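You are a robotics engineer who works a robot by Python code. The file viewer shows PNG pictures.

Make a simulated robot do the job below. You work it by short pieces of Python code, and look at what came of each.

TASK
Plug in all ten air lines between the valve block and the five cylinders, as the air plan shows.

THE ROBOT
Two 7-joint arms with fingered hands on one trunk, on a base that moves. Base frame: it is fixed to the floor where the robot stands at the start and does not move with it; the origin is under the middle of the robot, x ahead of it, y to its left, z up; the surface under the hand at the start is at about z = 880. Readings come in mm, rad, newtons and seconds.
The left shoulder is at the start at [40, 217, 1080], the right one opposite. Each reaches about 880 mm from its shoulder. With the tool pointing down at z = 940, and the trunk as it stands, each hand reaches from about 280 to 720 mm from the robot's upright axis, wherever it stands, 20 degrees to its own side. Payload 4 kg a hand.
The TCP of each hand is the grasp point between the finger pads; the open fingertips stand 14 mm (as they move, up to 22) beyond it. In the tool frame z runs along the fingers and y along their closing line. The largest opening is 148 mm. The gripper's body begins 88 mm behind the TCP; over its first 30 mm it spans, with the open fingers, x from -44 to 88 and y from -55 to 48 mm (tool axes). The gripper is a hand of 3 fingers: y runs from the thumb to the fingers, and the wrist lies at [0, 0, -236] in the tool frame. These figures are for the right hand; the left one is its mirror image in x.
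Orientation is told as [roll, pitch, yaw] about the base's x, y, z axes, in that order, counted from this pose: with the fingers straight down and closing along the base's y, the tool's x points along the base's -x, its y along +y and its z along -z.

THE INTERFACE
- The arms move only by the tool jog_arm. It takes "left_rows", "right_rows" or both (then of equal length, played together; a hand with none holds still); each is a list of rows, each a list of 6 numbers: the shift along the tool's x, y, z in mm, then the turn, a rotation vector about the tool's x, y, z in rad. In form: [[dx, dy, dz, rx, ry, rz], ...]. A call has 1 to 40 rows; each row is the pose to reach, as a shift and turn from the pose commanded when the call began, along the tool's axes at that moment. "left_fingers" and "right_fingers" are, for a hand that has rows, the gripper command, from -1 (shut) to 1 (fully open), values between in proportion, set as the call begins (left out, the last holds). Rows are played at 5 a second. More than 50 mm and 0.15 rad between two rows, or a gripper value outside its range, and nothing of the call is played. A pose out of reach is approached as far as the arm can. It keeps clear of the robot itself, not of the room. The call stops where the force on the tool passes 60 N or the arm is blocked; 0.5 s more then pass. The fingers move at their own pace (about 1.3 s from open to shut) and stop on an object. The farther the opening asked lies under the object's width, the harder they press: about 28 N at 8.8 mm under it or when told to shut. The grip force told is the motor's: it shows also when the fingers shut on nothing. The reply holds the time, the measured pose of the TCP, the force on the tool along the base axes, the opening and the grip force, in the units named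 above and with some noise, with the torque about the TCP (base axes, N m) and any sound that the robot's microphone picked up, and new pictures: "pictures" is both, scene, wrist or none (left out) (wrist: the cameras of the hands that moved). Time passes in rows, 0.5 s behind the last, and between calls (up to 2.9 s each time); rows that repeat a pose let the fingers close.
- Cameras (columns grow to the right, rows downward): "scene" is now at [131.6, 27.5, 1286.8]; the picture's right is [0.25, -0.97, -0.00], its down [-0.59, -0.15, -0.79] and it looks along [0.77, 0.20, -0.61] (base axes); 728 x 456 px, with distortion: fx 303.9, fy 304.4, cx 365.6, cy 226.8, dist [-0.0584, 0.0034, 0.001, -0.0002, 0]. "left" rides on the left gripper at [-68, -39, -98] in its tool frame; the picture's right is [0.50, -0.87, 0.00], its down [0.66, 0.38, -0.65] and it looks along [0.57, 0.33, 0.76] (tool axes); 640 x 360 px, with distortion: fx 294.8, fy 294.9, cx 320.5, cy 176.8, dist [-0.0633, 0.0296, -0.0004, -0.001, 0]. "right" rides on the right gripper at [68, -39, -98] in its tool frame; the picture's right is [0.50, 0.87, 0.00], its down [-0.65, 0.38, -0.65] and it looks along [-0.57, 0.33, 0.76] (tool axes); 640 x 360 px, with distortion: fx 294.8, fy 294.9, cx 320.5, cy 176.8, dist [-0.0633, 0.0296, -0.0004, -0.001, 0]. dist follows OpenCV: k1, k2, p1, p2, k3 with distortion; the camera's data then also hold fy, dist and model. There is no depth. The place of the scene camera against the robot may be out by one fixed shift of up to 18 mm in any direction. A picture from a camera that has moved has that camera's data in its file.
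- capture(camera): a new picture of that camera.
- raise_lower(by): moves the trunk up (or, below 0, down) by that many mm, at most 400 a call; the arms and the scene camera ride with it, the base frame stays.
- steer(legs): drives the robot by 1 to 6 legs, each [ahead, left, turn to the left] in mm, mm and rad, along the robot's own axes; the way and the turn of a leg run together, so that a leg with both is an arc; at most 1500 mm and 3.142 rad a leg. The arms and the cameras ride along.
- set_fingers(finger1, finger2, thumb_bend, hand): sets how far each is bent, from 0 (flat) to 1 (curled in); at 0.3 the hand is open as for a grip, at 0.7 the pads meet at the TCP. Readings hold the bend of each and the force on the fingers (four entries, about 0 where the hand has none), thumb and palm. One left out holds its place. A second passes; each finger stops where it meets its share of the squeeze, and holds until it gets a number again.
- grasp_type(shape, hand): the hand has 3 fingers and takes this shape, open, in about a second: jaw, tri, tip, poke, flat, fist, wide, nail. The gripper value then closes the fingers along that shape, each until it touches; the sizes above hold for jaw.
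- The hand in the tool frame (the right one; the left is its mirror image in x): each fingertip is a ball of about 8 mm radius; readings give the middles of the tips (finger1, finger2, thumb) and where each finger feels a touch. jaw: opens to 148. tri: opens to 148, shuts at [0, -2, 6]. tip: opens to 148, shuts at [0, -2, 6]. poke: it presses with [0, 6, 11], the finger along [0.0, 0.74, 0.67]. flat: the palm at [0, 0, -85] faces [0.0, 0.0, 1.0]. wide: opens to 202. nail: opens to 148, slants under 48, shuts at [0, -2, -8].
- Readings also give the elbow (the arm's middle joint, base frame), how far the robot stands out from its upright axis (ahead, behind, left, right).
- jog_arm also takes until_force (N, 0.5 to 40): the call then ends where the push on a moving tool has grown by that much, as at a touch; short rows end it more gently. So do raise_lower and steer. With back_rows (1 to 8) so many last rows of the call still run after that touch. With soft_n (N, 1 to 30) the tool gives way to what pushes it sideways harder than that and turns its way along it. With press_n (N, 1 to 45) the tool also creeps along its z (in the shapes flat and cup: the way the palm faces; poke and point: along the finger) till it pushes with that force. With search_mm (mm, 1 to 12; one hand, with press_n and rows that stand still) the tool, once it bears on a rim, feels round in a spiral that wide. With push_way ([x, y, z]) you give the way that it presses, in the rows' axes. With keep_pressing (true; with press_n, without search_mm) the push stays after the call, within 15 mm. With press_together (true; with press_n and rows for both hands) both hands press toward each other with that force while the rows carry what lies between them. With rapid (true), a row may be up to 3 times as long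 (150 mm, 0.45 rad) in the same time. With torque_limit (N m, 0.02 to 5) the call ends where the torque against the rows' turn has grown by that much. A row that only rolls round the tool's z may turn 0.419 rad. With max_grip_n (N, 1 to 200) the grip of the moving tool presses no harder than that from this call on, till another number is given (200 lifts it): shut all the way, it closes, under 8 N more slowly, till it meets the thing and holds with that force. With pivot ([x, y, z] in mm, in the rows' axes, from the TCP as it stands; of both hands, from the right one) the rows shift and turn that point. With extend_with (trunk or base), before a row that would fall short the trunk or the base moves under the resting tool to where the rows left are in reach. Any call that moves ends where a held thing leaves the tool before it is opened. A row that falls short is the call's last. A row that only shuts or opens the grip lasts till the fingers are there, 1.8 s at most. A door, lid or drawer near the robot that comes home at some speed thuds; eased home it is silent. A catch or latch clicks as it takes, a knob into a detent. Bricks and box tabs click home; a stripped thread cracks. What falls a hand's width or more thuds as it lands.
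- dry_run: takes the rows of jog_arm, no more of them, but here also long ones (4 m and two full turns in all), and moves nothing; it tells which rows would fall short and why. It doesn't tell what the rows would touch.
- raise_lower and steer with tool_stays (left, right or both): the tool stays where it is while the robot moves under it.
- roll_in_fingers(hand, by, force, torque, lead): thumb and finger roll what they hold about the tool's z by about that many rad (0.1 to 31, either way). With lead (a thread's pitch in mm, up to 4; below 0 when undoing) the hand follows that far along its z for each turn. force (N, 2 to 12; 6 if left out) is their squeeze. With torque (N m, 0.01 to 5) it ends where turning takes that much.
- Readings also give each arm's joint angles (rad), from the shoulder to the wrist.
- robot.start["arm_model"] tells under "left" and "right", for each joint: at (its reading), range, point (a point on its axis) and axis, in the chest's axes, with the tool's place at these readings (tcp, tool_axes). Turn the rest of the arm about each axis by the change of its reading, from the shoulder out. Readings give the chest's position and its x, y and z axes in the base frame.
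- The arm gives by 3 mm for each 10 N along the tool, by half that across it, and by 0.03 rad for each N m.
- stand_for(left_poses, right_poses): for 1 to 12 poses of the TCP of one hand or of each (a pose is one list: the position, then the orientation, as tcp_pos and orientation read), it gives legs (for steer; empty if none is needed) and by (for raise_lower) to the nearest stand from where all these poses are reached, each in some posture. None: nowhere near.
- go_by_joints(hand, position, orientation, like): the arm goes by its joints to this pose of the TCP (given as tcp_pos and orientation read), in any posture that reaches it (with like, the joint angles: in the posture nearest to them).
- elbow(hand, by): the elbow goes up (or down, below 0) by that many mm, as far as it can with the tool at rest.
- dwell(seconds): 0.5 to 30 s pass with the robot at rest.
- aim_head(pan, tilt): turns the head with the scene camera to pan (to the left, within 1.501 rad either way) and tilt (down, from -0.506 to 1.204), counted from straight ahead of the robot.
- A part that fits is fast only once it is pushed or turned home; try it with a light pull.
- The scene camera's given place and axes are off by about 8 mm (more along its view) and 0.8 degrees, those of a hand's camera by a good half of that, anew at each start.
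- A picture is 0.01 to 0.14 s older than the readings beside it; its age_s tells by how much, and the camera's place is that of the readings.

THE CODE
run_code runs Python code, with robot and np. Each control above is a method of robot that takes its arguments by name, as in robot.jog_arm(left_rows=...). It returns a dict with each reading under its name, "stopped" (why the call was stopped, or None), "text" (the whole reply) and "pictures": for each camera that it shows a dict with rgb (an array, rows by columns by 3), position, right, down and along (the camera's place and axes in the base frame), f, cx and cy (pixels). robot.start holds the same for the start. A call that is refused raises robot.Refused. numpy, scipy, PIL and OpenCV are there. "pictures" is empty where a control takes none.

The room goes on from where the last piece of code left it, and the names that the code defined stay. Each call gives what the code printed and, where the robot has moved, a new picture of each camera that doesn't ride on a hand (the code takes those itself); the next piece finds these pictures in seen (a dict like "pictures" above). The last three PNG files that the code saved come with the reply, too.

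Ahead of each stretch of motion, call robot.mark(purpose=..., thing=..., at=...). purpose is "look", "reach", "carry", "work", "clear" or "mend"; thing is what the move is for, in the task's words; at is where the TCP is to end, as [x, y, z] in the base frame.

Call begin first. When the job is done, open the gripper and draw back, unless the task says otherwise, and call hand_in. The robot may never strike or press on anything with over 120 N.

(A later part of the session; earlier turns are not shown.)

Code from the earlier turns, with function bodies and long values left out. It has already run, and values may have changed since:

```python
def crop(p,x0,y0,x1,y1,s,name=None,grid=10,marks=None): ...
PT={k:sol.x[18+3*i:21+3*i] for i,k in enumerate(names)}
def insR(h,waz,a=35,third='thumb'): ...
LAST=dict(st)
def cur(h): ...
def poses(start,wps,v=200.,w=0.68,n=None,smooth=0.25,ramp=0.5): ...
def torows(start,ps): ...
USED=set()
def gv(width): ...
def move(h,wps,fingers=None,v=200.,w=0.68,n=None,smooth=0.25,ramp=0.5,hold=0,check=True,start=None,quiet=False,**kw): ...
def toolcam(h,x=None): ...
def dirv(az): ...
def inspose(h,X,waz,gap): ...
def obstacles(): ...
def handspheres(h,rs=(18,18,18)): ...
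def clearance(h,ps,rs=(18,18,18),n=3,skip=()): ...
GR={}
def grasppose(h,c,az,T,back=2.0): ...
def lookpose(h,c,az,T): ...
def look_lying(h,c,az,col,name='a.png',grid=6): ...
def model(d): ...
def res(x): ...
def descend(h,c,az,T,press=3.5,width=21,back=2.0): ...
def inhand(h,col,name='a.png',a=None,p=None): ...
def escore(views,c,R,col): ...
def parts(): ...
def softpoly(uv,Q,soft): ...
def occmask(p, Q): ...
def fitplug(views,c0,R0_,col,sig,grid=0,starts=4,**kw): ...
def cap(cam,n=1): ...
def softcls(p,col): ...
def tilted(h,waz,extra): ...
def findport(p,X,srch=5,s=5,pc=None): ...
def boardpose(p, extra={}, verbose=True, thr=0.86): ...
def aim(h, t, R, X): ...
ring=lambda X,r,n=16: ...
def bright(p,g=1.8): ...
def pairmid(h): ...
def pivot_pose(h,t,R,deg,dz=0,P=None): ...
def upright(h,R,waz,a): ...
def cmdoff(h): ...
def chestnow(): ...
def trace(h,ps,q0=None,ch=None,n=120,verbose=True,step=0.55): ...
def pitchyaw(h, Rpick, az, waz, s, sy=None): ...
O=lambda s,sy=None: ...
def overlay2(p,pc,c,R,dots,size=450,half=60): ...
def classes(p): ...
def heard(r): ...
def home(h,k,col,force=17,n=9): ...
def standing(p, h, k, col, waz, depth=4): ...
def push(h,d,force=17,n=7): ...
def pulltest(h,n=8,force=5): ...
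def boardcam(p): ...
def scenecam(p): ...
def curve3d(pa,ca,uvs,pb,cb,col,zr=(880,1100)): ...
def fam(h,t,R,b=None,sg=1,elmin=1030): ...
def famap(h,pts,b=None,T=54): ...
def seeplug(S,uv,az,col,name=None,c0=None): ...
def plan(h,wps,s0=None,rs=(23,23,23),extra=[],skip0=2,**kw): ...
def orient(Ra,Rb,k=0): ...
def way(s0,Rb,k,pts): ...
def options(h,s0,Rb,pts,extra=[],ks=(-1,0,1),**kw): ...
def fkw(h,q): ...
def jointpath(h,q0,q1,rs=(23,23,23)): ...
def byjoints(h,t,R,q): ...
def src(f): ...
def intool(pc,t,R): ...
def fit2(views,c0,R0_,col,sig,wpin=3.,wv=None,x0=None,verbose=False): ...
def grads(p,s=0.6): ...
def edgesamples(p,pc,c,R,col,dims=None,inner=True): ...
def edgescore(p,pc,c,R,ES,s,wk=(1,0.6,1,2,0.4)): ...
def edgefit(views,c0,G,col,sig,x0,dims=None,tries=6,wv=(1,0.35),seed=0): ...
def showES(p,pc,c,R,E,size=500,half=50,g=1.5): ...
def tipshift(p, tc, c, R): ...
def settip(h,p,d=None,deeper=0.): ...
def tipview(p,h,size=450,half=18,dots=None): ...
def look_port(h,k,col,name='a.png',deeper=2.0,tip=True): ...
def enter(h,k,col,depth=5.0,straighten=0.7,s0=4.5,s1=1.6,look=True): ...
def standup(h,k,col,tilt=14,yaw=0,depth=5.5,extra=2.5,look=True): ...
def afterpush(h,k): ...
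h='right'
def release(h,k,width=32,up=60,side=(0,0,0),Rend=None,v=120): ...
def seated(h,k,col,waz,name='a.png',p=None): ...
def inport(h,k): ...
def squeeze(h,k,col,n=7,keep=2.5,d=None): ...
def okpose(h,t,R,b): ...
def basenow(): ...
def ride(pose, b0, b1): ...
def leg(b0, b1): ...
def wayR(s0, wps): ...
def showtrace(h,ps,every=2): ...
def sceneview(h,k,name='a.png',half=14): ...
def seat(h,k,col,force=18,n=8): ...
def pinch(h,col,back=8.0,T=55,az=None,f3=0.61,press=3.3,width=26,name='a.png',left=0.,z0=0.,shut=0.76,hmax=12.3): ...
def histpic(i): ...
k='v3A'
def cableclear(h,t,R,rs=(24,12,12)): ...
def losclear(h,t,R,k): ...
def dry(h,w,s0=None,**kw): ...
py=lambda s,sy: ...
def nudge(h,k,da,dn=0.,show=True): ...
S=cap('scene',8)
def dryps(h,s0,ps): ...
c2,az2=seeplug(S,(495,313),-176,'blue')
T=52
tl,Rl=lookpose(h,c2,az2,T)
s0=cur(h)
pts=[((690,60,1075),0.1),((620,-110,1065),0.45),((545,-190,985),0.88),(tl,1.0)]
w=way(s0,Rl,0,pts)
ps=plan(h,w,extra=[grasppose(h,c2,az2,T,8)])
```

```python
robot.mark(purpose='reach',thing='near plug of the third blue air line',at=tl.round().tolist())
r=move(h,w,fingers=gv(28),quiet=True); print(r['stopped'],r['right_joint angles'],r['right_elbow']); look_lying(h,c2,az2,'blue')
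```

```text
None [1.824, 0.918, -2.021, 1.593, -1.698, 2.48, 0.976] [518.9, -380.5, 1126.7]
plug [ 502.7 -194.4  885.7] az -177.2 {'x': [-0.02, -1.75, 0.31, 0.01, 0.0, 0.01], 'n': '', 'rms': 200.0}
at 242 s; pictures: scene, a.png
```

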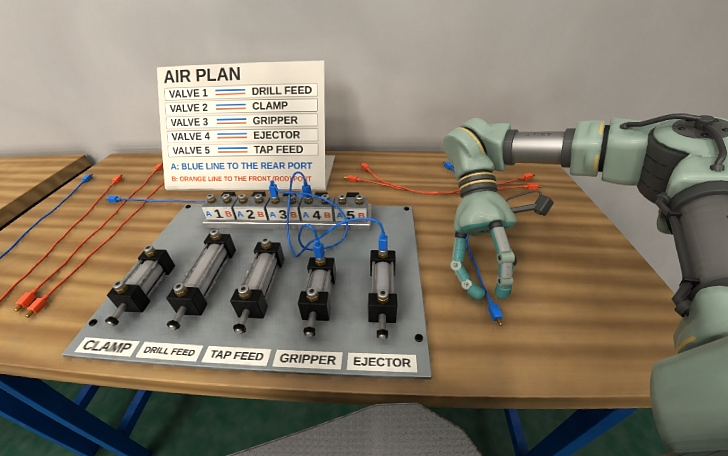

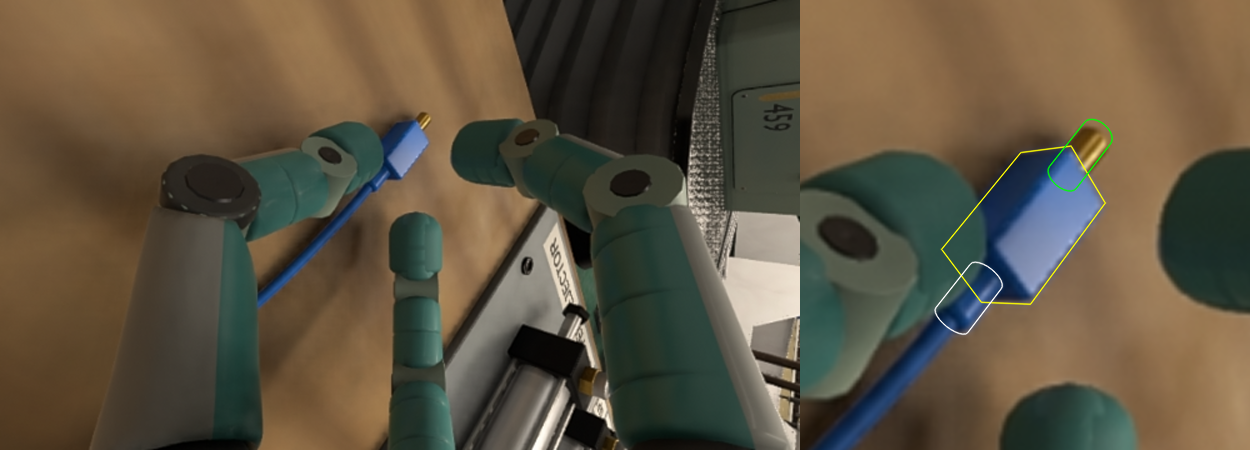

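```python
robot.mark(purpose='reach',thing='near plug of the third blue air line',at=grasppose(h,GR[h]['c'],GR[h]['az'],52,8)[0].round().tolist())
_=pinch(h,'blue',back=8,T=52,width=24)
k='v5A'; s0=cur(h); Rp=s0[1]; az=GR[h]['az']; waz=-135; ti,Ri=inspose(h,PT[k],waz,11); py=lambda s,sy:pitchyaw(h,Rp,az,waz,s,sy)
w=wayR(s0,[(s0[0]+[4,0,35],Rp),((570,-185,990),py(0.45,0.3)),((670,-110,1040),py(0.9,0.8)),(ti+[-12,-25,25],Ri),(ti,Ri)])
ps=plan(h,w,rs=(24,12,12),v=170,skip0=3)
```

```text
down None F [-0.2, -1.2, 5.0] [0.0, 0.4, 0.1, 0.1, 5.6, 0.0] tip heights [ 8.9 10.2] [None, [-23.8, 9.9, 11.4], [-5.4, -20.5, 13.9]]
shut F [0.0, 0.7, 2.1] [0.1, 11.7, 0.0, 0.0, 13.0, 0.0] [[21.0, 12.8, 5.7], [-7.8, 10.7, 4.6], [-0.1, -10.3, 6.2]]
pinch in plug frame [-5.5 -0.6  1. ] turn [-0.1   0.05 -0.01] third [10.9 -1.1 23.7] pair gap 22.4 pin [10.1  8.  29.8]  186.9
rows 18 [(18.0, 'port v5B', 'f1', 14), (18.3, 'port v5A', 'f1', 14), (29.2, 'valves', 'f1', 14)]
cost 0.23 end [ 1.7  0.7 -1.3  1.8 -2.3  1.6  1.3] elbow [ 555. -311. 1111.] min margin 0.39 (j6) elbow z options 1015..1310
every row is in reach
at 245 s; pictures: scene, a.png
```

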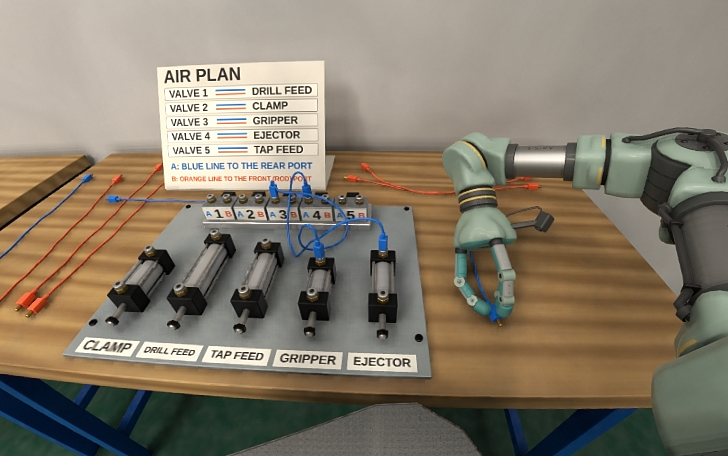

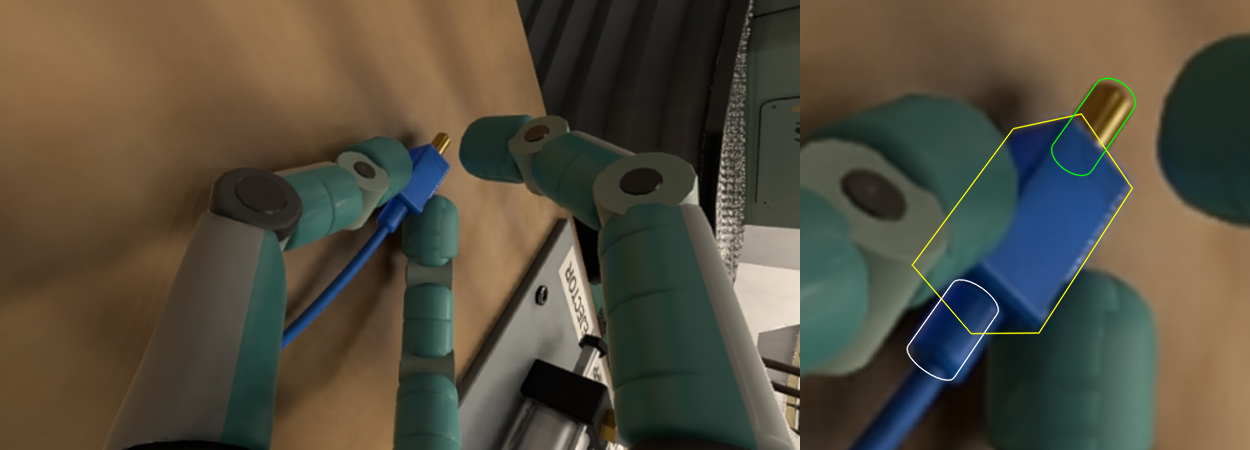

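```python
w=wayR(s0,[(s0[0]+[2,0,35],Rp),((545,-185,1005),py(0.45,0.3)),((650,-110,1060),py(0.9,0.8)),(ti+[-14,-25,28],Ri),(ti,Ri)])
robot.mark(purpose='carry',thing='blue air line, to valve 5 port A',at=ti.round().tolist())
r=move(h,w,v=170); _=look_port(h,k,'blue',deeper=1.0)
```

```text
stopped: None | t 249.6 | chest [116.5, 10.8, 1079.1]
tcp_pos [732.7, 33.7, 994.4]; orientation [-0.348, -0.521, 1.307]; ft_force [-0.7, -0.1, -0.2]; wrist_torque [0.01, -0.03, 0.01]; grip_width 16.9; gripper_force 10.4; bend [0.61, 0.69, 0.69]; finger forces [0.0, 10.8, 0.0, 0.0, 10.9, 0.1]; fingertips [[21.0, 12.8, 5.7], [-7.8, 10.7, 4.6], [-0.1, -10.3, 6.2]]; joint angles [1.777, 0.728, -1.506, 1.829, -2.222, 1.497, 1.363]; elbow [546.4, -320.8, 1141.7]
  * right_touch: [-, [-7.4, 5.8, 5.9], [-2.1, -7.2, 6.5]]
  * right joints allow a turn about the tool's z of: [2.094, -4.538]
pinch in plug frame [-5.5 -0.7  1.9] turn [-0.16 -0.02  0.01] third [12.3 -2.7 23.3] pair gap 22.4 pin [11.   8.1 29.3]  192.8
ports {'c2r': [0.1, -0.1], 'c3r': [-0.1, 0.1], 'v5A': [0.0, -0.2], 'v5B': [0.1, 0.0]} shift [-0.  -1.4 -1.6] [-0.0002  0.0003 -0.0009]
tip (-1.6, -0.2, [-1.7, 2.5, 6.3]) pin - port [-0.5 -0.6 10.2] axis [-0.041 -0.05  -0.998] tilt 35.0 port seen True
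at 250 s; pictures: scene, a.png
```

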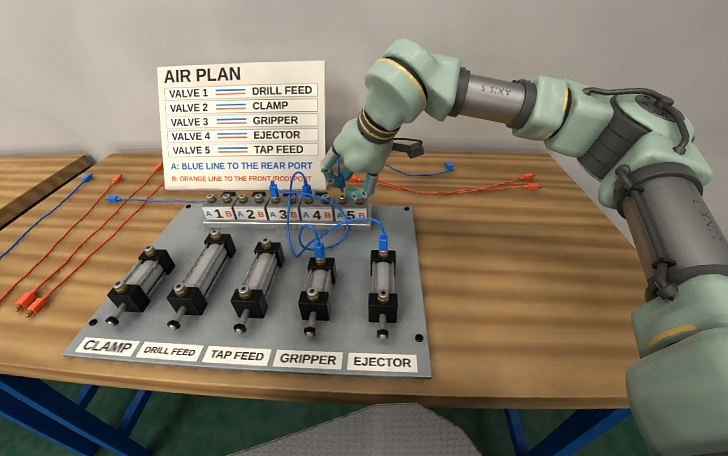

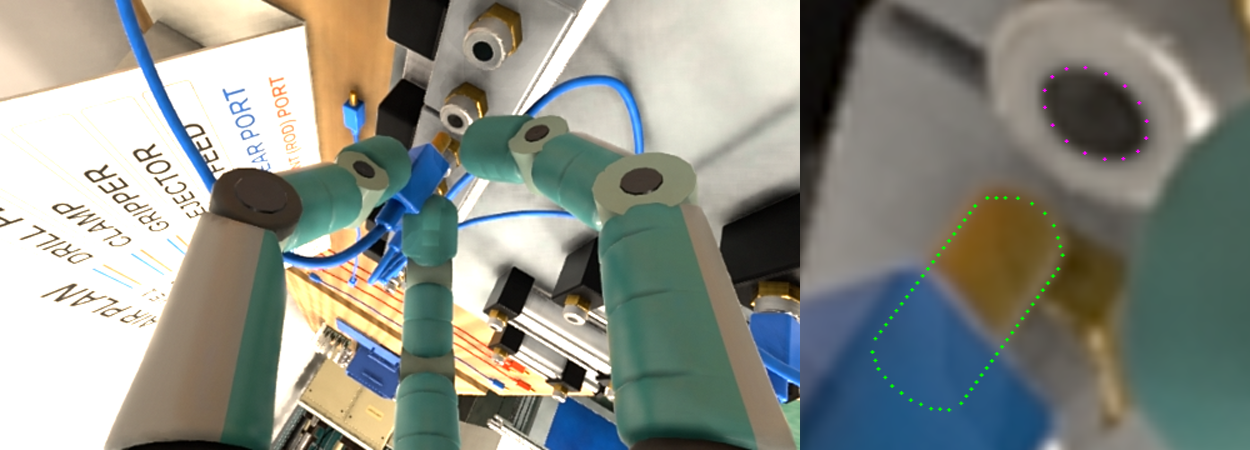

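```python
nudge(h,k,0.6,-0.4,show=False)
robot.mark(purpose='work',thing='blue air line, plug into valve 5 port A',at=[734,35,973])
_=enter(h,k,'blue'); inport(h,k)
```

```text
pin - port [-0.3 -0.8 10. ]
rows 11 stopped: stopped in row 11 (right hand) F [0.3, 0.3, 0.7] [0.0, 11.4, 0.0, 0.0, 11.3, 0.1] []
pinch in plug frame [-5.4 -0.8  2. ] turn [-0.17 -0.01  0.01] third [12.3 -3.  23.5] pair gap 22.4 pin [10.7  7.9 29.4]  173.5
ports {'c1r': [0.1, -0.1], 'c2r': [0.2, 0.0], 'c3r': [-0.2, 0.0], 'v5B': [0.0, -0.0]} shift [ 0.2 -0.2 -0.4] [-0.0006 -0.0001  0.0005]
pin - port [-0.2  0.2 -3.4] axis [-0.009 -0.011 -1.   ] tilt 38.0 port seen False
in the port: [-0.2  0.1 -3.4] moved along the view -0.1
at 253 s; pictures: scene, a.png
```

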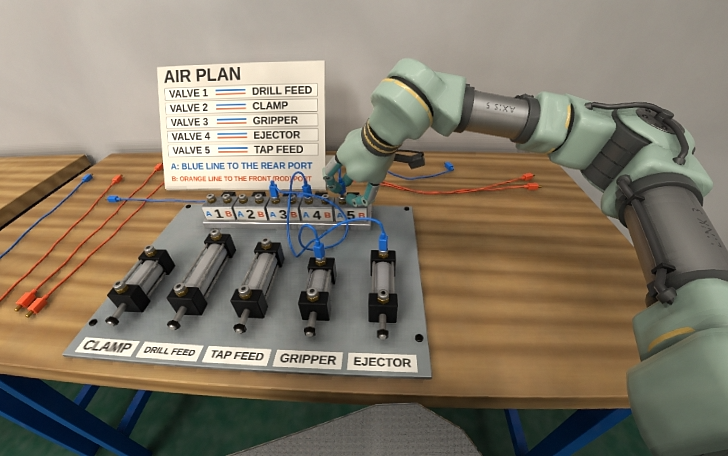

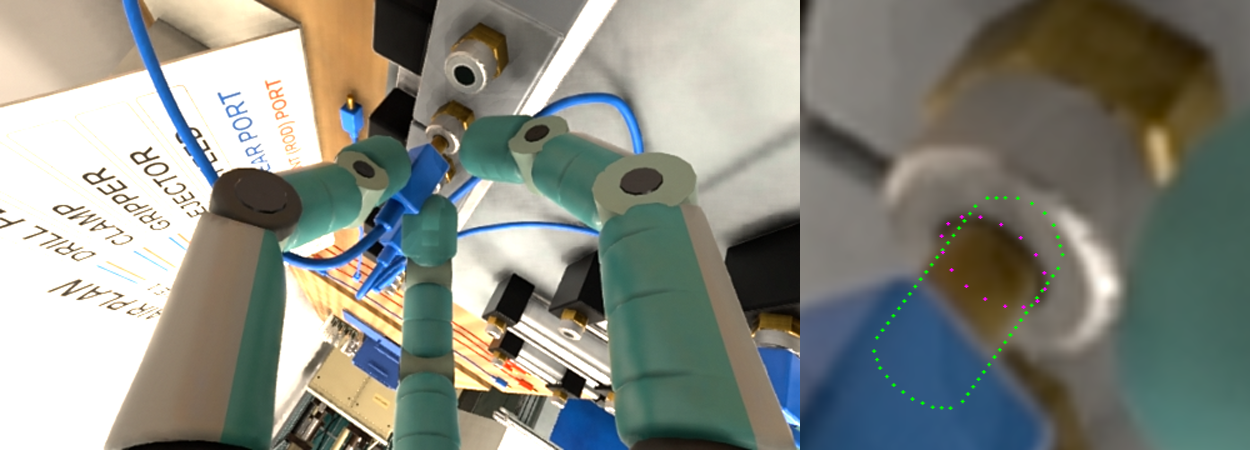

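```python
def finish(h,k,col,e0=None,yaw=0,force=18):
    if e0 is not None: GR[h]['e'][2]=e0
    standup(h,k,col,depth=5.0,extra=2.2,yaw=yaw); inport(h,k); F=np.array(LAST[h+'_ft_force'])
    if LAST['stopped'] or GR[h]['e'][2]>-3.3 or np.linalg.norm(F[:2])>5: print('CHECK'); return
    seat(h,k,col,force)
finish(h,k,'blue',e0=-2.8)
```

```text
shift of the pinch [ 0.1 -0.5 -4.4] waz -131
stopped: None F [2.6, 0.7, 2.7] [0.0, 10.5, 0.0, 0.0, 12.6, 0.1] []
pinch in plug frame [-3.7 -0.4  1.5] turn [-0.12 -0.08 -0.01] third [ 5.3 -3.5 28.7] pair gap 23.3 pin [ 2.4  2.1 32.4]  130.3
ports {'c2f': [-0.1, -0.1], 'c3r': [-0.1, 0.3], 'v1B': [0.3, -0.0], 'v5B': [-0.0, -0.1]} shift [ 0.5 -0.  -0.2] [-0.0006  0.0003 -0.    ]
pin - port [ 0.1 -0.9 -5.3] axis [-0.053 -0.056 -0.997] tilt 14.0 port seen False
in the port: [-0.  -0.  -6.6] moved along the view 1.6
pinch - port [ 2.3  1.2 23.5] shift [-0.6 -0.4] 0.1
stopped: None F [-0.5, -1.4, -1.4] [12.7, 15.9, 0.0, 0.0, 18.1, 0.0] [[2.8, 1.4, 3.7], [-9.5, 8.8, 5.3], [0.1, -10.2, 4.6]] []
tips - port [[-4.9, -8.9, 22.0], [-9.7, 4.7, 22.0], [7.0, -8.5, 23.1]] cmd [ 0.4 -0.6 -0.4]
stopped: None t 258.7 dz -7.4 F [0.1, -5.6, 17.2] [22.5, 26.4, 0.1, 0.0, 31.2, 0.0] ['heard: snap']
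tips - port [[-6.5, -9.9, 14.9], [-10.9, 3.0, 15.0], [5.7, -10.2, 15.2]] cmd [  1.6   0.2 -10.1]
at 259 s; pictures: scene, a.png
```

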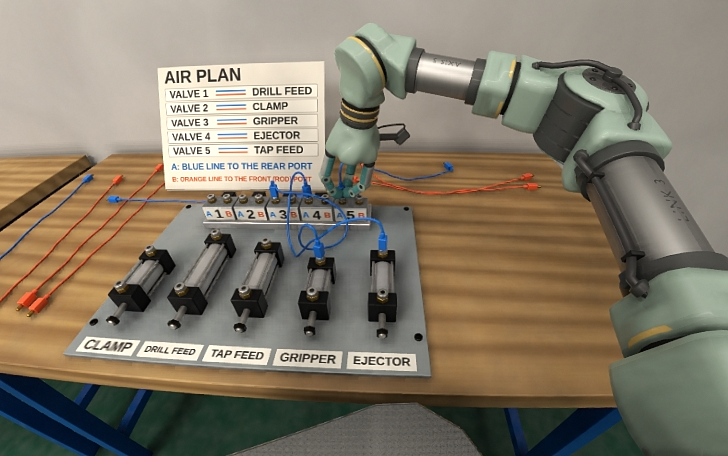

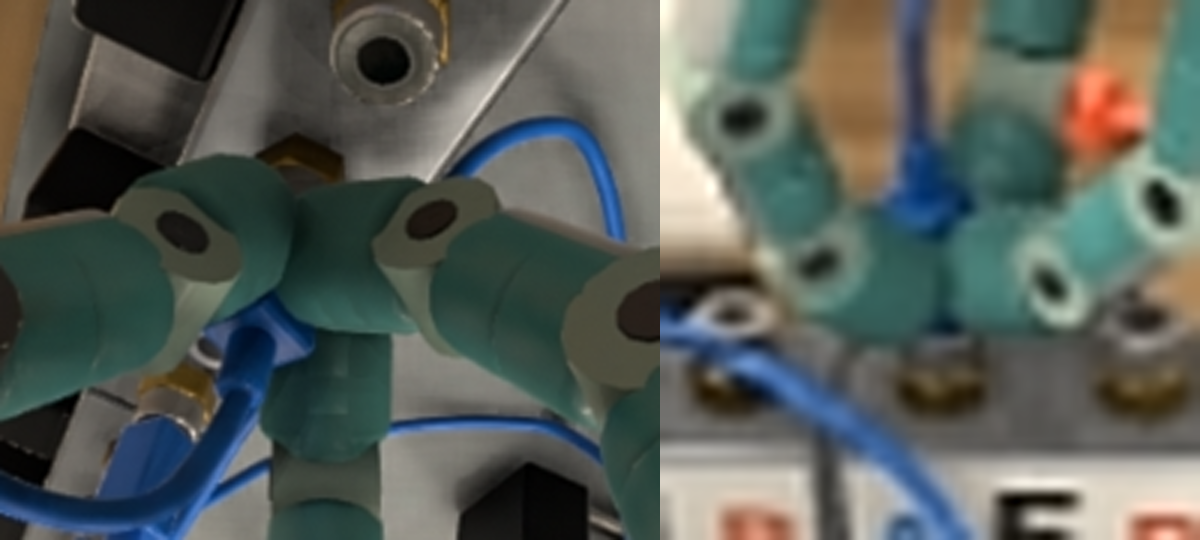

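```python
robot.mark(purpose='clear',thing='blue air line in valve 5 port A',at=[722,15,1050])
r=release(h,k,width=30,up=80,side=(-10,-14,0)); seated(h,k,'blue',-131)
S=cap('scene',8); crop(bright(S,1.2),320,140,480,240,6,'b.png',grid=20)
c2,az2=seeplug(S,(448.5,165.5),-5,'blue','c.png')
```

```text
stopped: None t 260.9 F [0.6, 0.6, -0.6] [0.0, 0.0, 0.0, 0.1, 0.1, 0.0] []
gap under the plug [ 0.1 -0.1  2.5] {'x': [-2.54, 0.12, 0.04, -0.07, -0.01, 0.02], 'n': '', 'rms': 116.9}
plug [ 968.2 -240.8  885.5] az 9.0 35.6
at 261 s; pictures: scene, a.png, b.png, c.png
```

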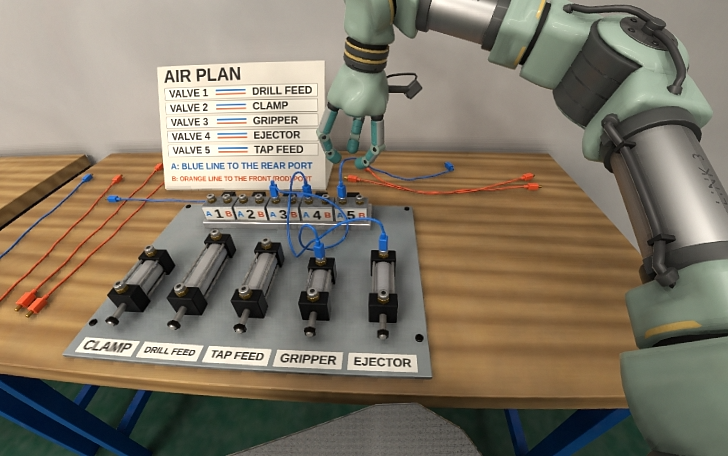

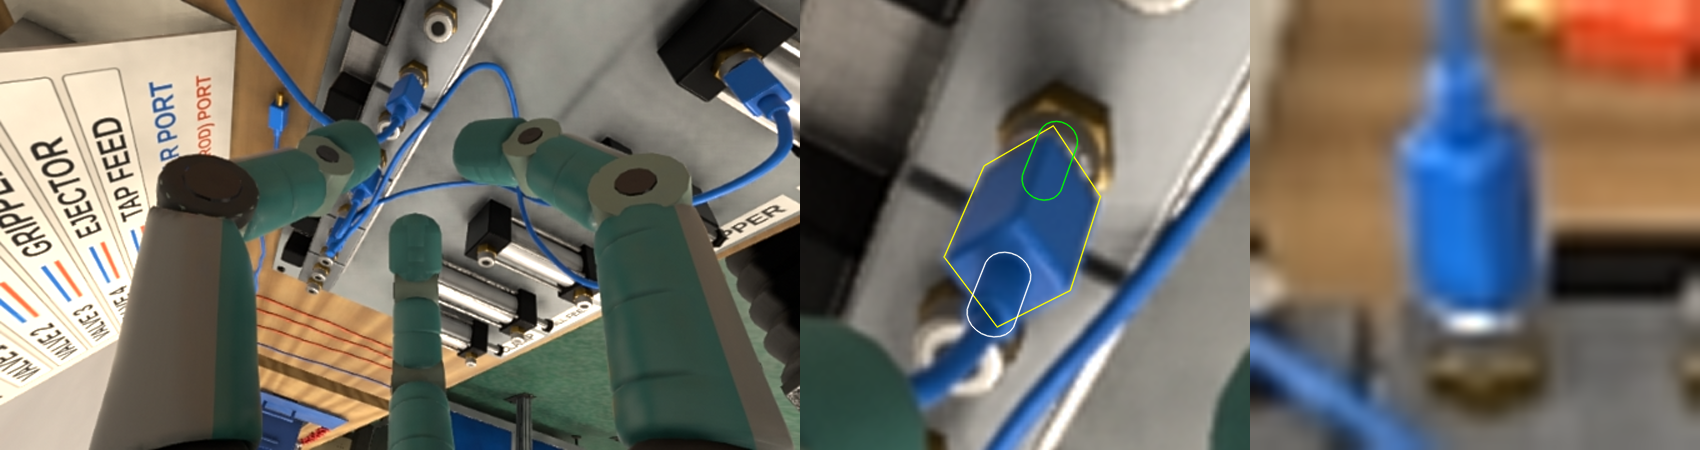

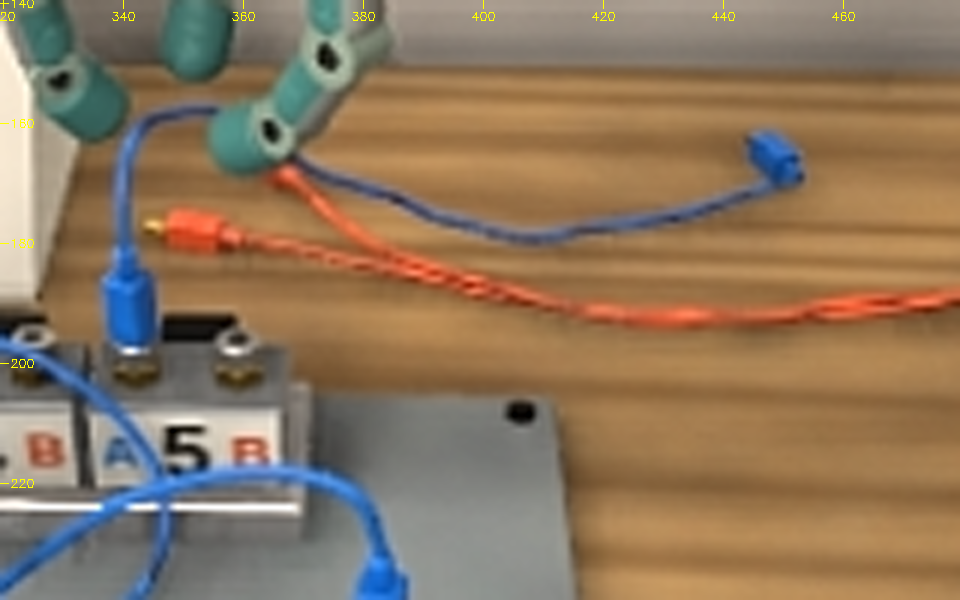

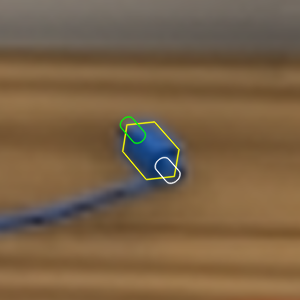

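```python
az2=10.; T=54; tl,Rl=lookpose(h,c2,az2,T); s0=cur(h)
pts=[((745,-80,1065),0.2),((880,-215,1000),0.78),(tl,1.0)]
w=way(s0,Rl,0,pts); ps=plan(h,w,extra=[grasppose(h,c2,az2,T,8)],w=0.72)
robot.mark(purpose='reach',thing='far plug of the blue air line from valve 5',at=tl.round().tolist())
r=move(h,w,fingers=gv(28),w=0.72,quiet=True); print(r['stopped'],r['right_joint angles'],r['right_elbow']); look_lying(h,c2,az2,'blue',grid=8)
```

```text
rows 21 [(0.6, 'table', 'th', 19), (71.6, 'plug v5A', 'f2', 0), (91.6, 'port v5B', 'f2', 0)]
cost 0.44 end [ 1.8  0.9 -2.1  1.2 -2.1  0.5 -1.4] elbow [ 524. -379. 1110.] min margin 0.40 (j3) elbow z options 939..1156
every row is in reach
None [1.714, 0.991, -1.887, 1.299, -2.217, 0.675, -1.504] [506.9, -403.8, 1104.6]
plug [ 971.5 -241.   885.7] az 18.8 {'x': [3.19, -0.79, 0.26, 0.0, 0.01, 0.15], 'n': '', 'rms': 173.0}
at 267 s; pictures: scene, a.png
```

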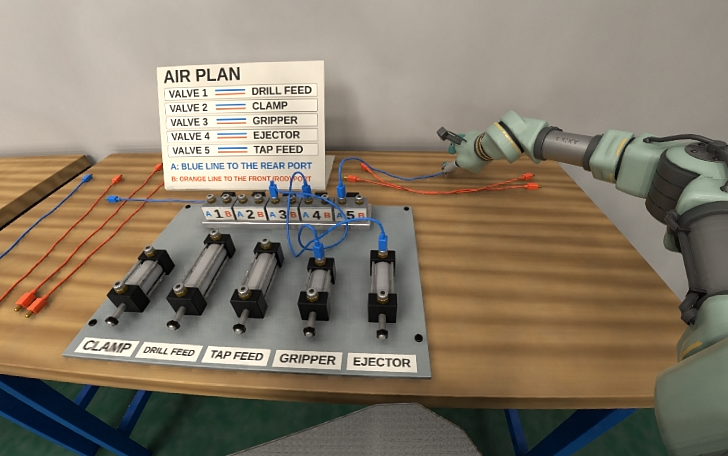

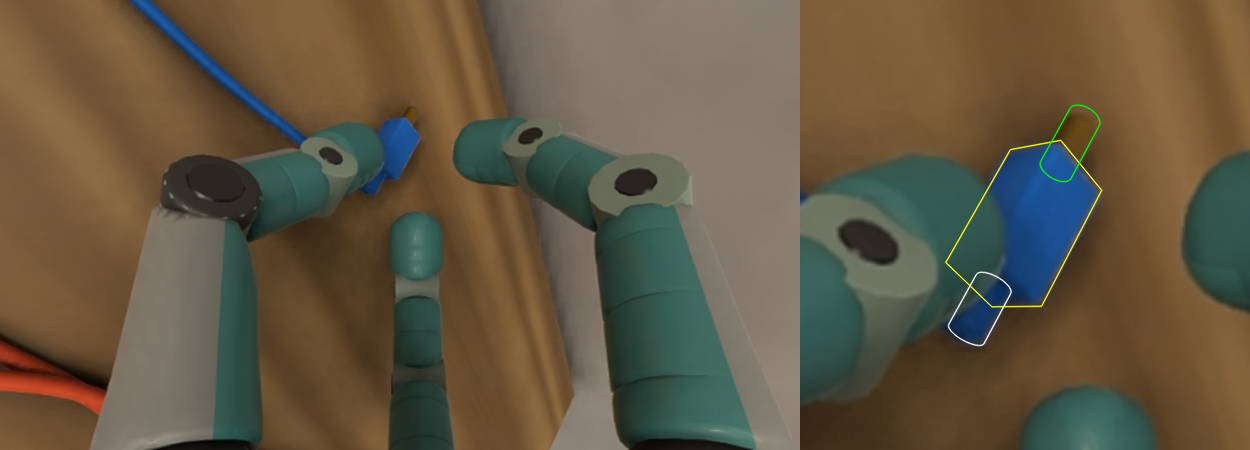

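```python
robot.mark(purpose='reach',thing='far plug of the blue air line from valve 5',at=grasppose(h,GR[h]['c'],GR[h]['az'],54,8)[0].round().tolist())
_=pinch(h,'blue',back=7.5,T=54,width=24)
k='c3r'; s0=cur(h); Rp=s0[1]; az=GR[h]['az']
for waz in (-100,-115,-130,-145,-160,-175):
    ti,Ri=inspose(h,PT[k],waz,-4); tu,Ru=PT[k]+[0,0,20]+6*dirv(waz),insR(h,waz,14,'f1')
    print(waz,clearance(h,[(ti,Ri)],(24,12,12),3,skip=('port c3r','cyl3')),fam(h,ti,Ri)[0].round(2),np.round(fam(h,ti,Ri)[1],1),fam(h,tu,Ru)[0].round(2),(ti+Ri@toolcam(h)['position']).round())
```

```text
down None F [-0.9, 0.4, 2.1] [0.1, 0.1, 0.0, 0.0, 2.7, 0.0] tip heights [10.6 10.5] [None, None, [-4.6, -20.0, 14.5]]
shut F [-0.3, 0.2, 0.6] [0.0, 11.2, 0.0, 0.1, 12.0, 0.0] [[22.4, 13.4, 6.6], [-5.7, 10.0, 2.5], [-0.9, -12.4, 5.8]]
pinch in plug frame [-5.5 -0.6  1.5] turn [-0.2   0.01  0.05] third [13.6 -5.7 23.6] pair gap 23.1 pin [11.1  5.1 28.9]  230.9
-100 [(11.4, 'plug c4r', 'f1', 0), (34.3, 'cyl4', 'f1', 0), (56.3, 'board', 'f1', 0)] 0.65 [ 2.   0.5 -1.8  1.9 -1.8  1.   1.3] 0.71 [ 658.   59. 1028.]
-115 [(16.8, 'plug c4r', 'f1', 0), (36.2, 'cyl4', 'f1', 0), (56.3, 'board', 'f1', 0)] 0.57 [ 2.1  0.4 -1.9  1.9 -2.   1.   1.8] 0.7 [ 628.   54. 1028.]
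-130 [(30.6, 'plug c4r', 'f1', 0), (41.3, 'cyl4', 'f1', 0), (56.3, 'board', 'f1', 0)] 0.54 [ 2.1  0.3 -2.   2.  -2.1  1.1  2.2] 0.68 [ 599.   57. 1028.]
-145 [(34.6, 'plug c4r', 'camera', 0), (42.2, 'port c3f', 'f1', 0), (50.7, 'cyl4', 'f1', 0)] 0.56 [ 2.1  0.2 -2.   2.  -2.2  1.3  2.4] 0.64 [ 571.   68. 1028.]
-160 [(30.4, 'port c3f', 'f1', 0), (45.7, 'plug c4r', 'camera', 0), (56.3, 'board', 'f1', 0)] 0.54 [ 2.   0.2 -1.9  1.9 -2.3  1.6  2.5] 0.6 [ 547.   86. 1028.]
-175 [(27.5, 'port c3f', 'f1', 0), (55.3, 'plug c4r', 'th', 0), (56.3, 'board', 'f1', 0)] 0.48 [ 2.   0.1 -1.8  1.8 -2.4  1.9  2.5] 0.56 [ 528.  109. 1028.]
at 273 s; pictures: scene, a.png
```

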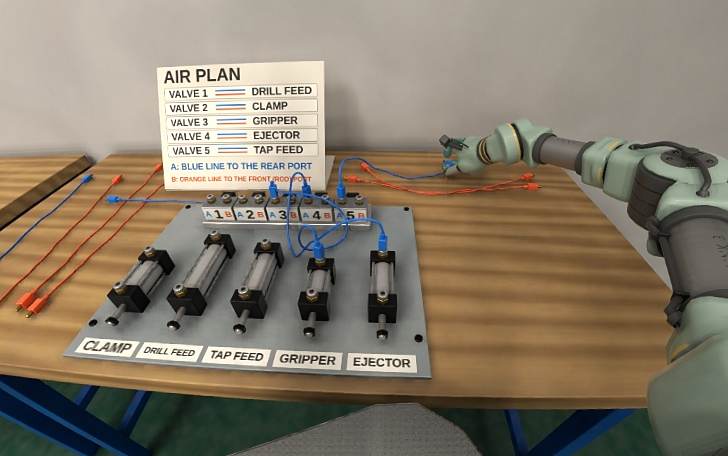

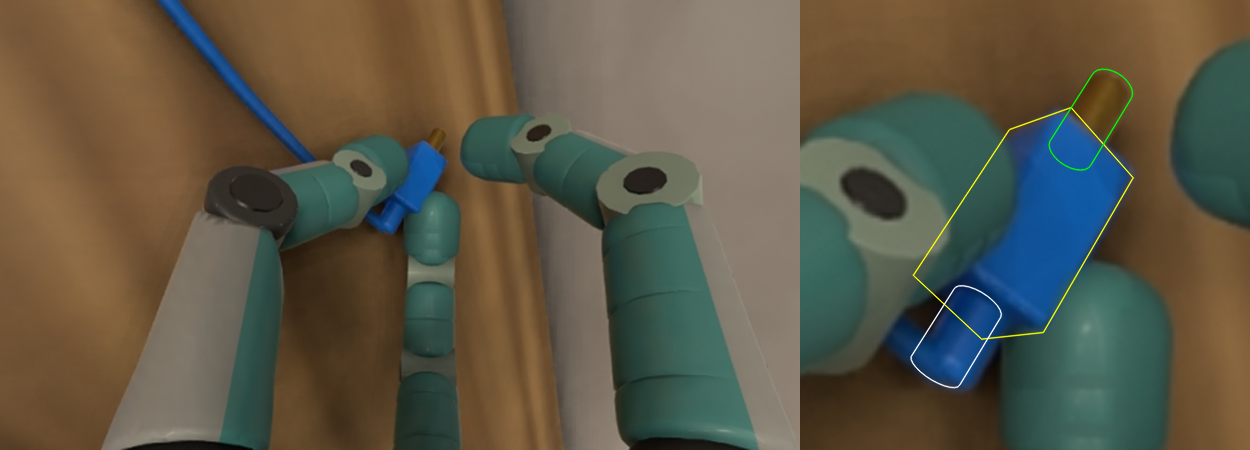

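```python
waz=-148; ti,Ri=inspose(h,PT[k],waz,11); py=lambda s,sy:pitchyaw(h,Rp,az,waz,s,sy)
w=wayR(s0,[(s0[0]+[-8,0,35],Rp),((880,-250,1010),py(0.35,0.15)),((760,-250,1070),py(0.65,0.35)),((665,-170,1085),py(0.85,0.55)),((655,-20,1085),py(1,0.8)),((645,120,1060),py(1,0.97)),(ti+[2,0,25],Ri),(ti,Ri)])
ps=plan(h,w,rs=(24,12,12),v=190,w=0.72,skip0=3)
robot.mark(purpose='carry',thing='blue air line from valve 5, to the rear port of the tap feed',at=ti.round().tolist())
r=move(h,w,v=190,w=0.72); _=look_port(h,k,'blue',deeper=1.0)
```

```text
rows 30 [(17.8, 'port c3r', 'f1', 26), (28.3, 'cyl3', 'f1', 26), (49.5, 'port c3f', 'f1', 26)]
cost 1.64 end [ 1.8  0.3 -1.5  1.9 -2.6  1.9  2. ] elbow [ 570. -160. 1154.] min margin 0.28 (j5) elbow z options 1105..1371
right hand would fall short: row 29, 30 (row 29: joint 3, 7 at its end (1 is at the shoulder); short by 2.0 mm and 0.401 rad; another posture of the arm reaches the last pose; with extend_with the robot looks for a place from which the rows are in reach)
right hand would fall short: row 29, 30 (row 29: joint 3, 7 at its end (1 is at the shoulder); short by 2.0 mm and 0.401 rad; another posture of the arm reaches the last pose; with extend_with the robot looks for a place from which the rows are in reach)
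right fingertips at the last pose, as now bent (base frame): [[603.0, 160.0, 966.0], [617.0, 176.0, 983.0], [631.0, 159.0, 984.0]]
Traceback (most recent call last):
  File "code166", line 5, in <module>
    r=move(h,w,v=190,w=0.72); _=look_port(h,k,'blue',deeper=1.0)
  File "code17", line 11, in move
    print(d['text']); raise RuntimeError('not in reach')
                      ^^^^^^^^^^^^^^^^^^^^^^^^^^^^^^^^^^
RuntimeError: not in reach
at 276 s; pictures: scene
```

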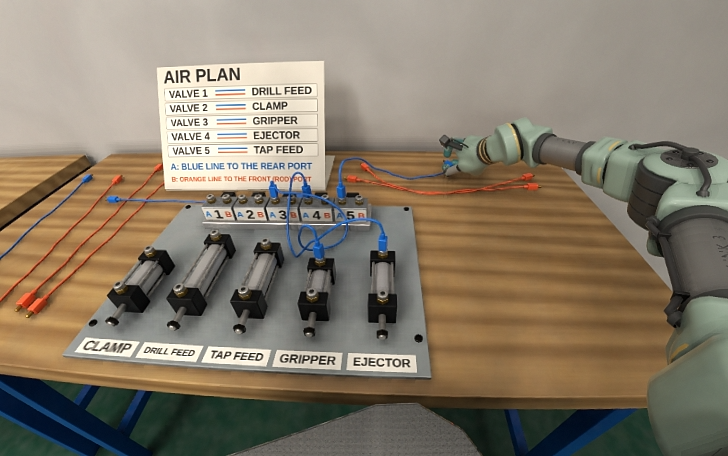

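```python
def mk(waz):
    ti,Ri=inspose(h,PT[k],waz,11); py=lambda s,sy:pitchyaw(h,Rp,az,waz,s,sy)
    return ti,wayR(s0,[(s0[0]+[-8,0,35],Rp),((880,-250,1010),py(0.35,0.15)),((760,-250,1070),py(0.65,0.35)),((665,-170,1085),py(0.85,0.55)),((655,-20,1085),py(1,0.8)),((645,120,1060),py(1,0.97)),(ti+[2,0,25],Ri),(ti,Ri)])
ok=None
for waz in (-143,-138,-133,-128):
    ti,w=mk(waz); ps=poses(s0,w,v=190,w=0.72); tx=dryps(h,s0,ps+[(ti-[0,0,16],ps[-1][1])]); print(waz,tx)
    if tx.startswith('every') and ok is None: ok=waz
waz=ok-0+3; ti,w=mk(waz); print(waz)
robot.mark(purpose='carry',thing='blue air line from valve 5, to the rear port of the tap feed',at=ti.round().tolist())
r=move(h,w,v=190,w=0.72); _=look_port(h,k,'blue',deeper=1.0)
```

```text
-143 every row is in reach
-138 every row is in reach
-133 every row is in reach
-128 every row is in reach
-140
stopped: None | t 286.3 | chest [116.7, 11.4, 1078.2]
tcp_pos [620.7, 163.6, 987.5]; orientation [-0.289, -0.552, 1.091]; ft_force [0.9, 0.2, 1.0]; wrist_torque [-0.03, -0.01, -0.03]; grip_width 18.5; gripper_force 11.7; bend [0.61, 0.71, 0.68]; finger forces [0.0, 11.6, 0.0, 0.1, 11.4, 0.0]; fingertips [[22.4, 13.4, 6.6], [-4.5, 9.9, 1.9], [0.3, -13.5, 7.4]]; joint angles [1.998, 0.335, -1.752, 1.965, -2.264, 1.487, 2.136]; elbow [547.3, -185.5, 1218.8]
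  * right_touch: [-, [-4.2, 4.6, 6.4], [-0.9, -8.8, 5.2]]
  * right joints allow a turn about the tool's z of: [1.396, -5.585]
pinch in plug frame [-5.1 -0.3  1. ] turn [-0.23  0.03  0.03] third [12.6 -6.9 22.8] pair gap 24.5 pin [11.6  5.  29.1]  199.6
ports {'c1f': [-0.0, -0.2], 'c1r': [0.1, 0.1], 'c3f': [-0.1, 0.0], 'c3r': [0.0, 0.0], 'v2A': [0.1, -0.0], 'v2B': [0.3, 0.0], 'v3B': [-0.2, -0.2]} shift [ 0.4 -0.8 -1. ] [-0.0016  0.0008 -0.001 ]
tip (1.8, 0.5, [1.7]) pin - port [ 0.9 -1.2  9.5] axis [ 0.002  0.025 -1.   ] tilt 35.0 port seen True
at 286 s; pictures: scene, a.png
```

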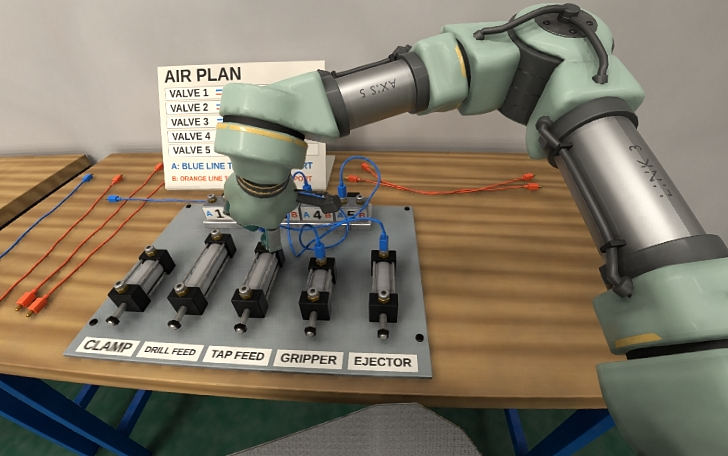

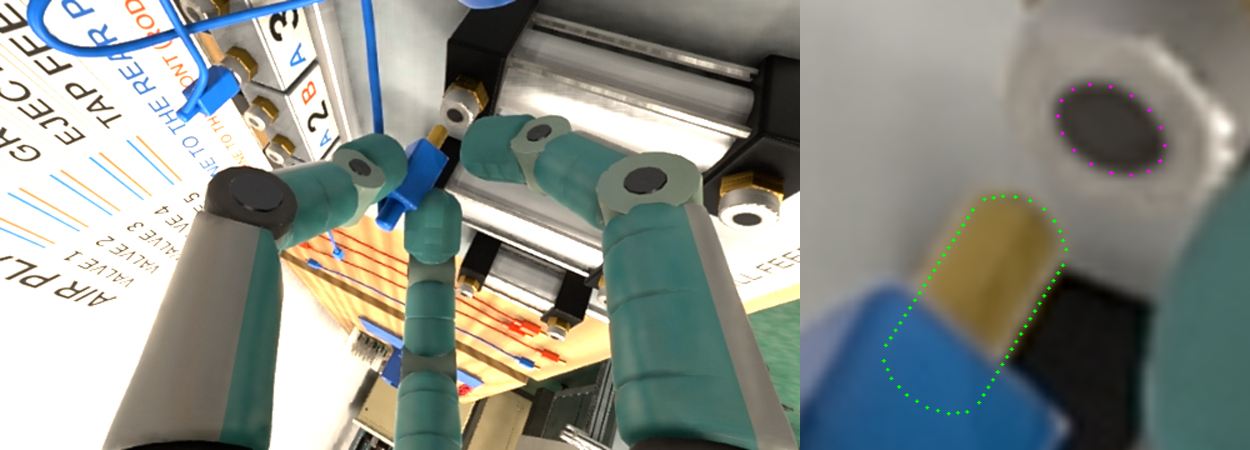

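```python
nudge(h,k,0.0,-0.4,show=False)
robot.mark(purpose='work',thing='blue air line, plug into the rear port of the tap feed',at=[620,164,966])
_=enter(h,k,'blue'); inport(h,k)
```

```text
pin - port [ 1.1 -1.3  9.5]
rows 11 stopped: stopped in row 11 (right hand) F [0.0, 0.9, 0.6] [0.0, 11.7, 0.0, 0.1, 11.6, 0.0] []
pinch in plug frame [-4.9 -0.4  1.2] turn [-0.2   0.06  0.03] third [12.2 -6.4 23.7] pair gap 24.5 pin [10.8  4.6 29.4]  182.4
ports {'c1f': [0.0, 0.0], 'c2f': [-0.1, 0.1], 'c3f': [-0.0, -0.0], 'v2B': [0.1, -0.2], 'v3B': [0.0, -0.0]} shift [ 0.5 -0.1 -1.2] [ 0.0004  0.0023 -0.001 ]
pin - port [ 1.4  2.5 -3.4] axis [ 0.027  0.032 -0.999] tilt 35.0 port seen False
in the port: [ 0.2 -0.1 -1.1] moved along the view -3.7
at 289 s; pictures: scene, a.png
```

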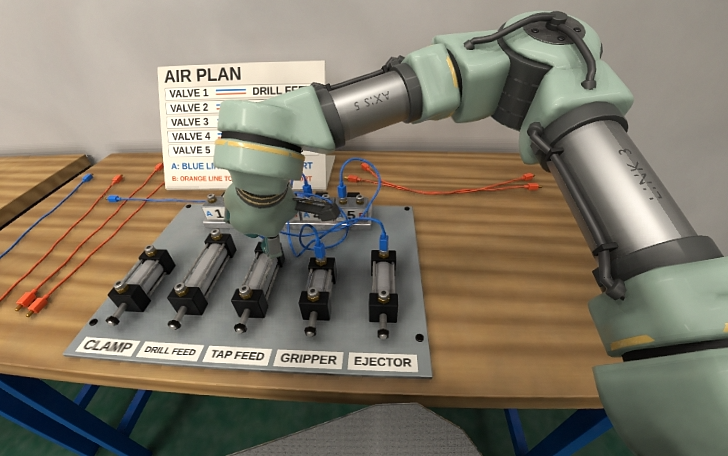

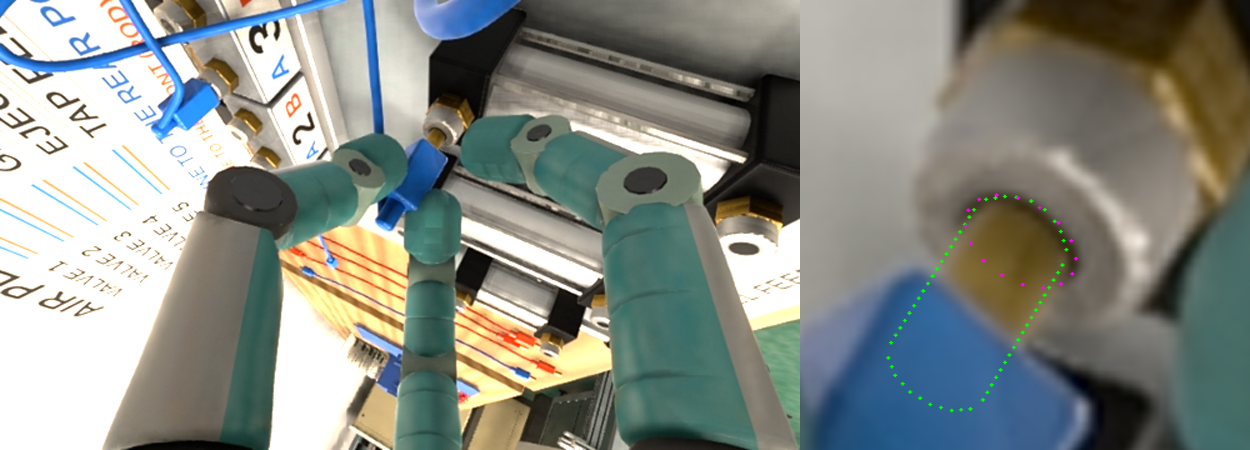

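```python
finish(h,k,'blue',e0=-1.9)
```

```text
shift of the pinch [ 1.1  0.2 -5.3] waz -140
stopped: None F [-0.2, -0.2, 4.9] [0.1, 11.9, 0.0, 0.1, 12.8, 0.0] []
pinch in plug frame [-3.7 -0.8  1.6] turn [-0.18 -0.16 -0.04] third [ 9.5 -6.1 27.1] pair gap 24.5 pin [ 5.6  2.8 30.6]  168.0
ports {'c1f': [0.1, 0.0], 'c1r': [0.0, 0.1], 'c2f': [-0.0, -0.0], 'c2r': [0.2, 0.0], 'c3r': [-0.1, 0.3], 'v1B': [0.0, 0.0], 'v2A': [-0.0, -0.1], 'v2B': [-0.1, -0.4]} shift [-0.2 -0.2  0.2] [ 0.      0.0017 -0.0005]
pin - port [-0.6  0.1 -4.6] axis [-0.131 -0.087 -0.988] tilt 14.0 port seen True
in the port: [-0.6  0.  -4.4] moved along the view -0.2
pinch - port [ 3.   2.7 24. ] shift [-1.5 -1.3] 1.4
stopped: None F [-2.7, -2.2, -1.0] [13.3, 11.3, 0.0, 0.0, 13.9, 0.0] [[3.4, 1.3, 5.1], [-10.6, 7.9, 4.9], [-0.2, -13.3, 5.3]] []
tips - port [[-6.5, -6.4, 20.4], [-8.2, 8.8, 22.7], [8.3, -8.2, 22.7]] cmd [-0.3  2.3 -0.4]
stopped: None t 295.2 dz -4.5 F [-2.9, -7.5, 17.5] [26.5, 22.0, 0.0, 0.1, 29.7, 0.0] []
tips - port [[-8.1, -7.5, 16.0], [-11.7, 5.0, 17.5], [4.3, -9.4, 18.1]] cmd [ 1.2  2.7 -8.9]
at 295 s; pictures: scene, a.png
```

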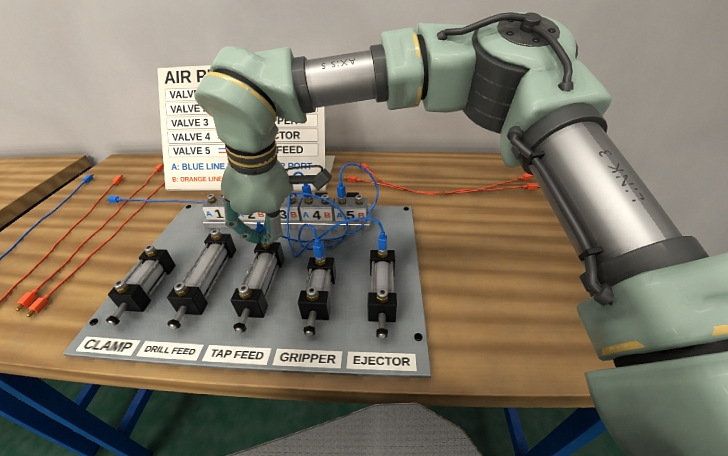

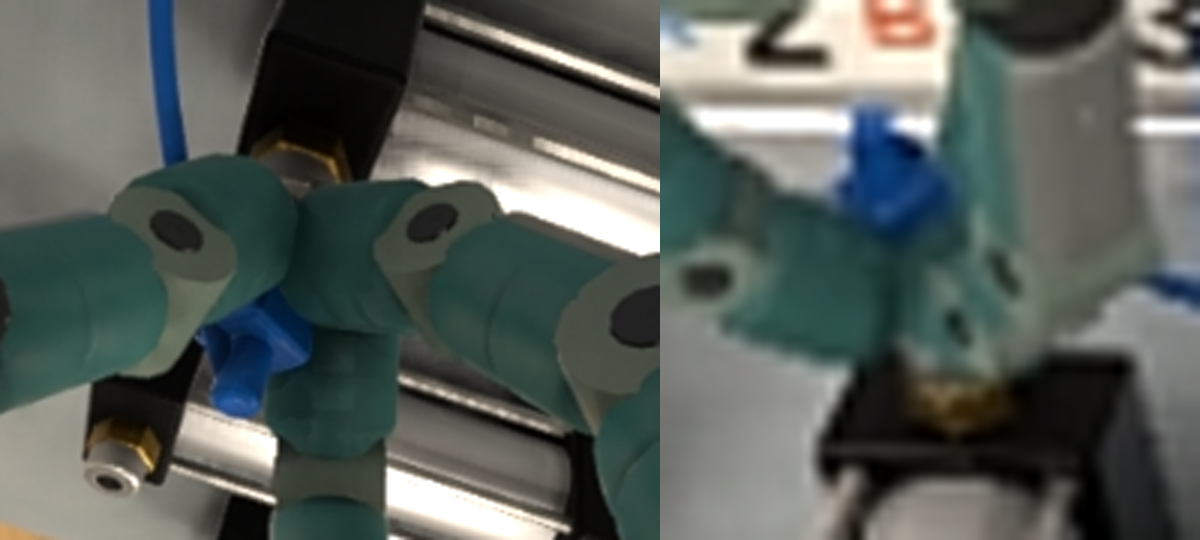

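```python
def again(h,k,force=19,n=6,gain=0.32):
    F=np.array(LAST[h+'_ft_force']); d=np.r_[F[:2]*gain,0]; d=d*min(1,2.6/np.linalg.norm(d)); r=push(h,d,force,n); afterpush(h,k)
    if heard(r): USED.add(k)
again(h,k)
```

```text
stopped: None t 296.7 dz -4.9 F [-2.5, -5.7, 18.6] [25.2, 23.0, 0.1, 0.1, 29.5, 0.0] ['heard: snap']
tips - port [[-9.5, -7.4, 11.8], [-11.8, 2.6, 12.3], [4.0, -10.9, 13.4]] cmd [-0.1  2.5 -8.9]
at 297 s; pictures: scene, a.png
```

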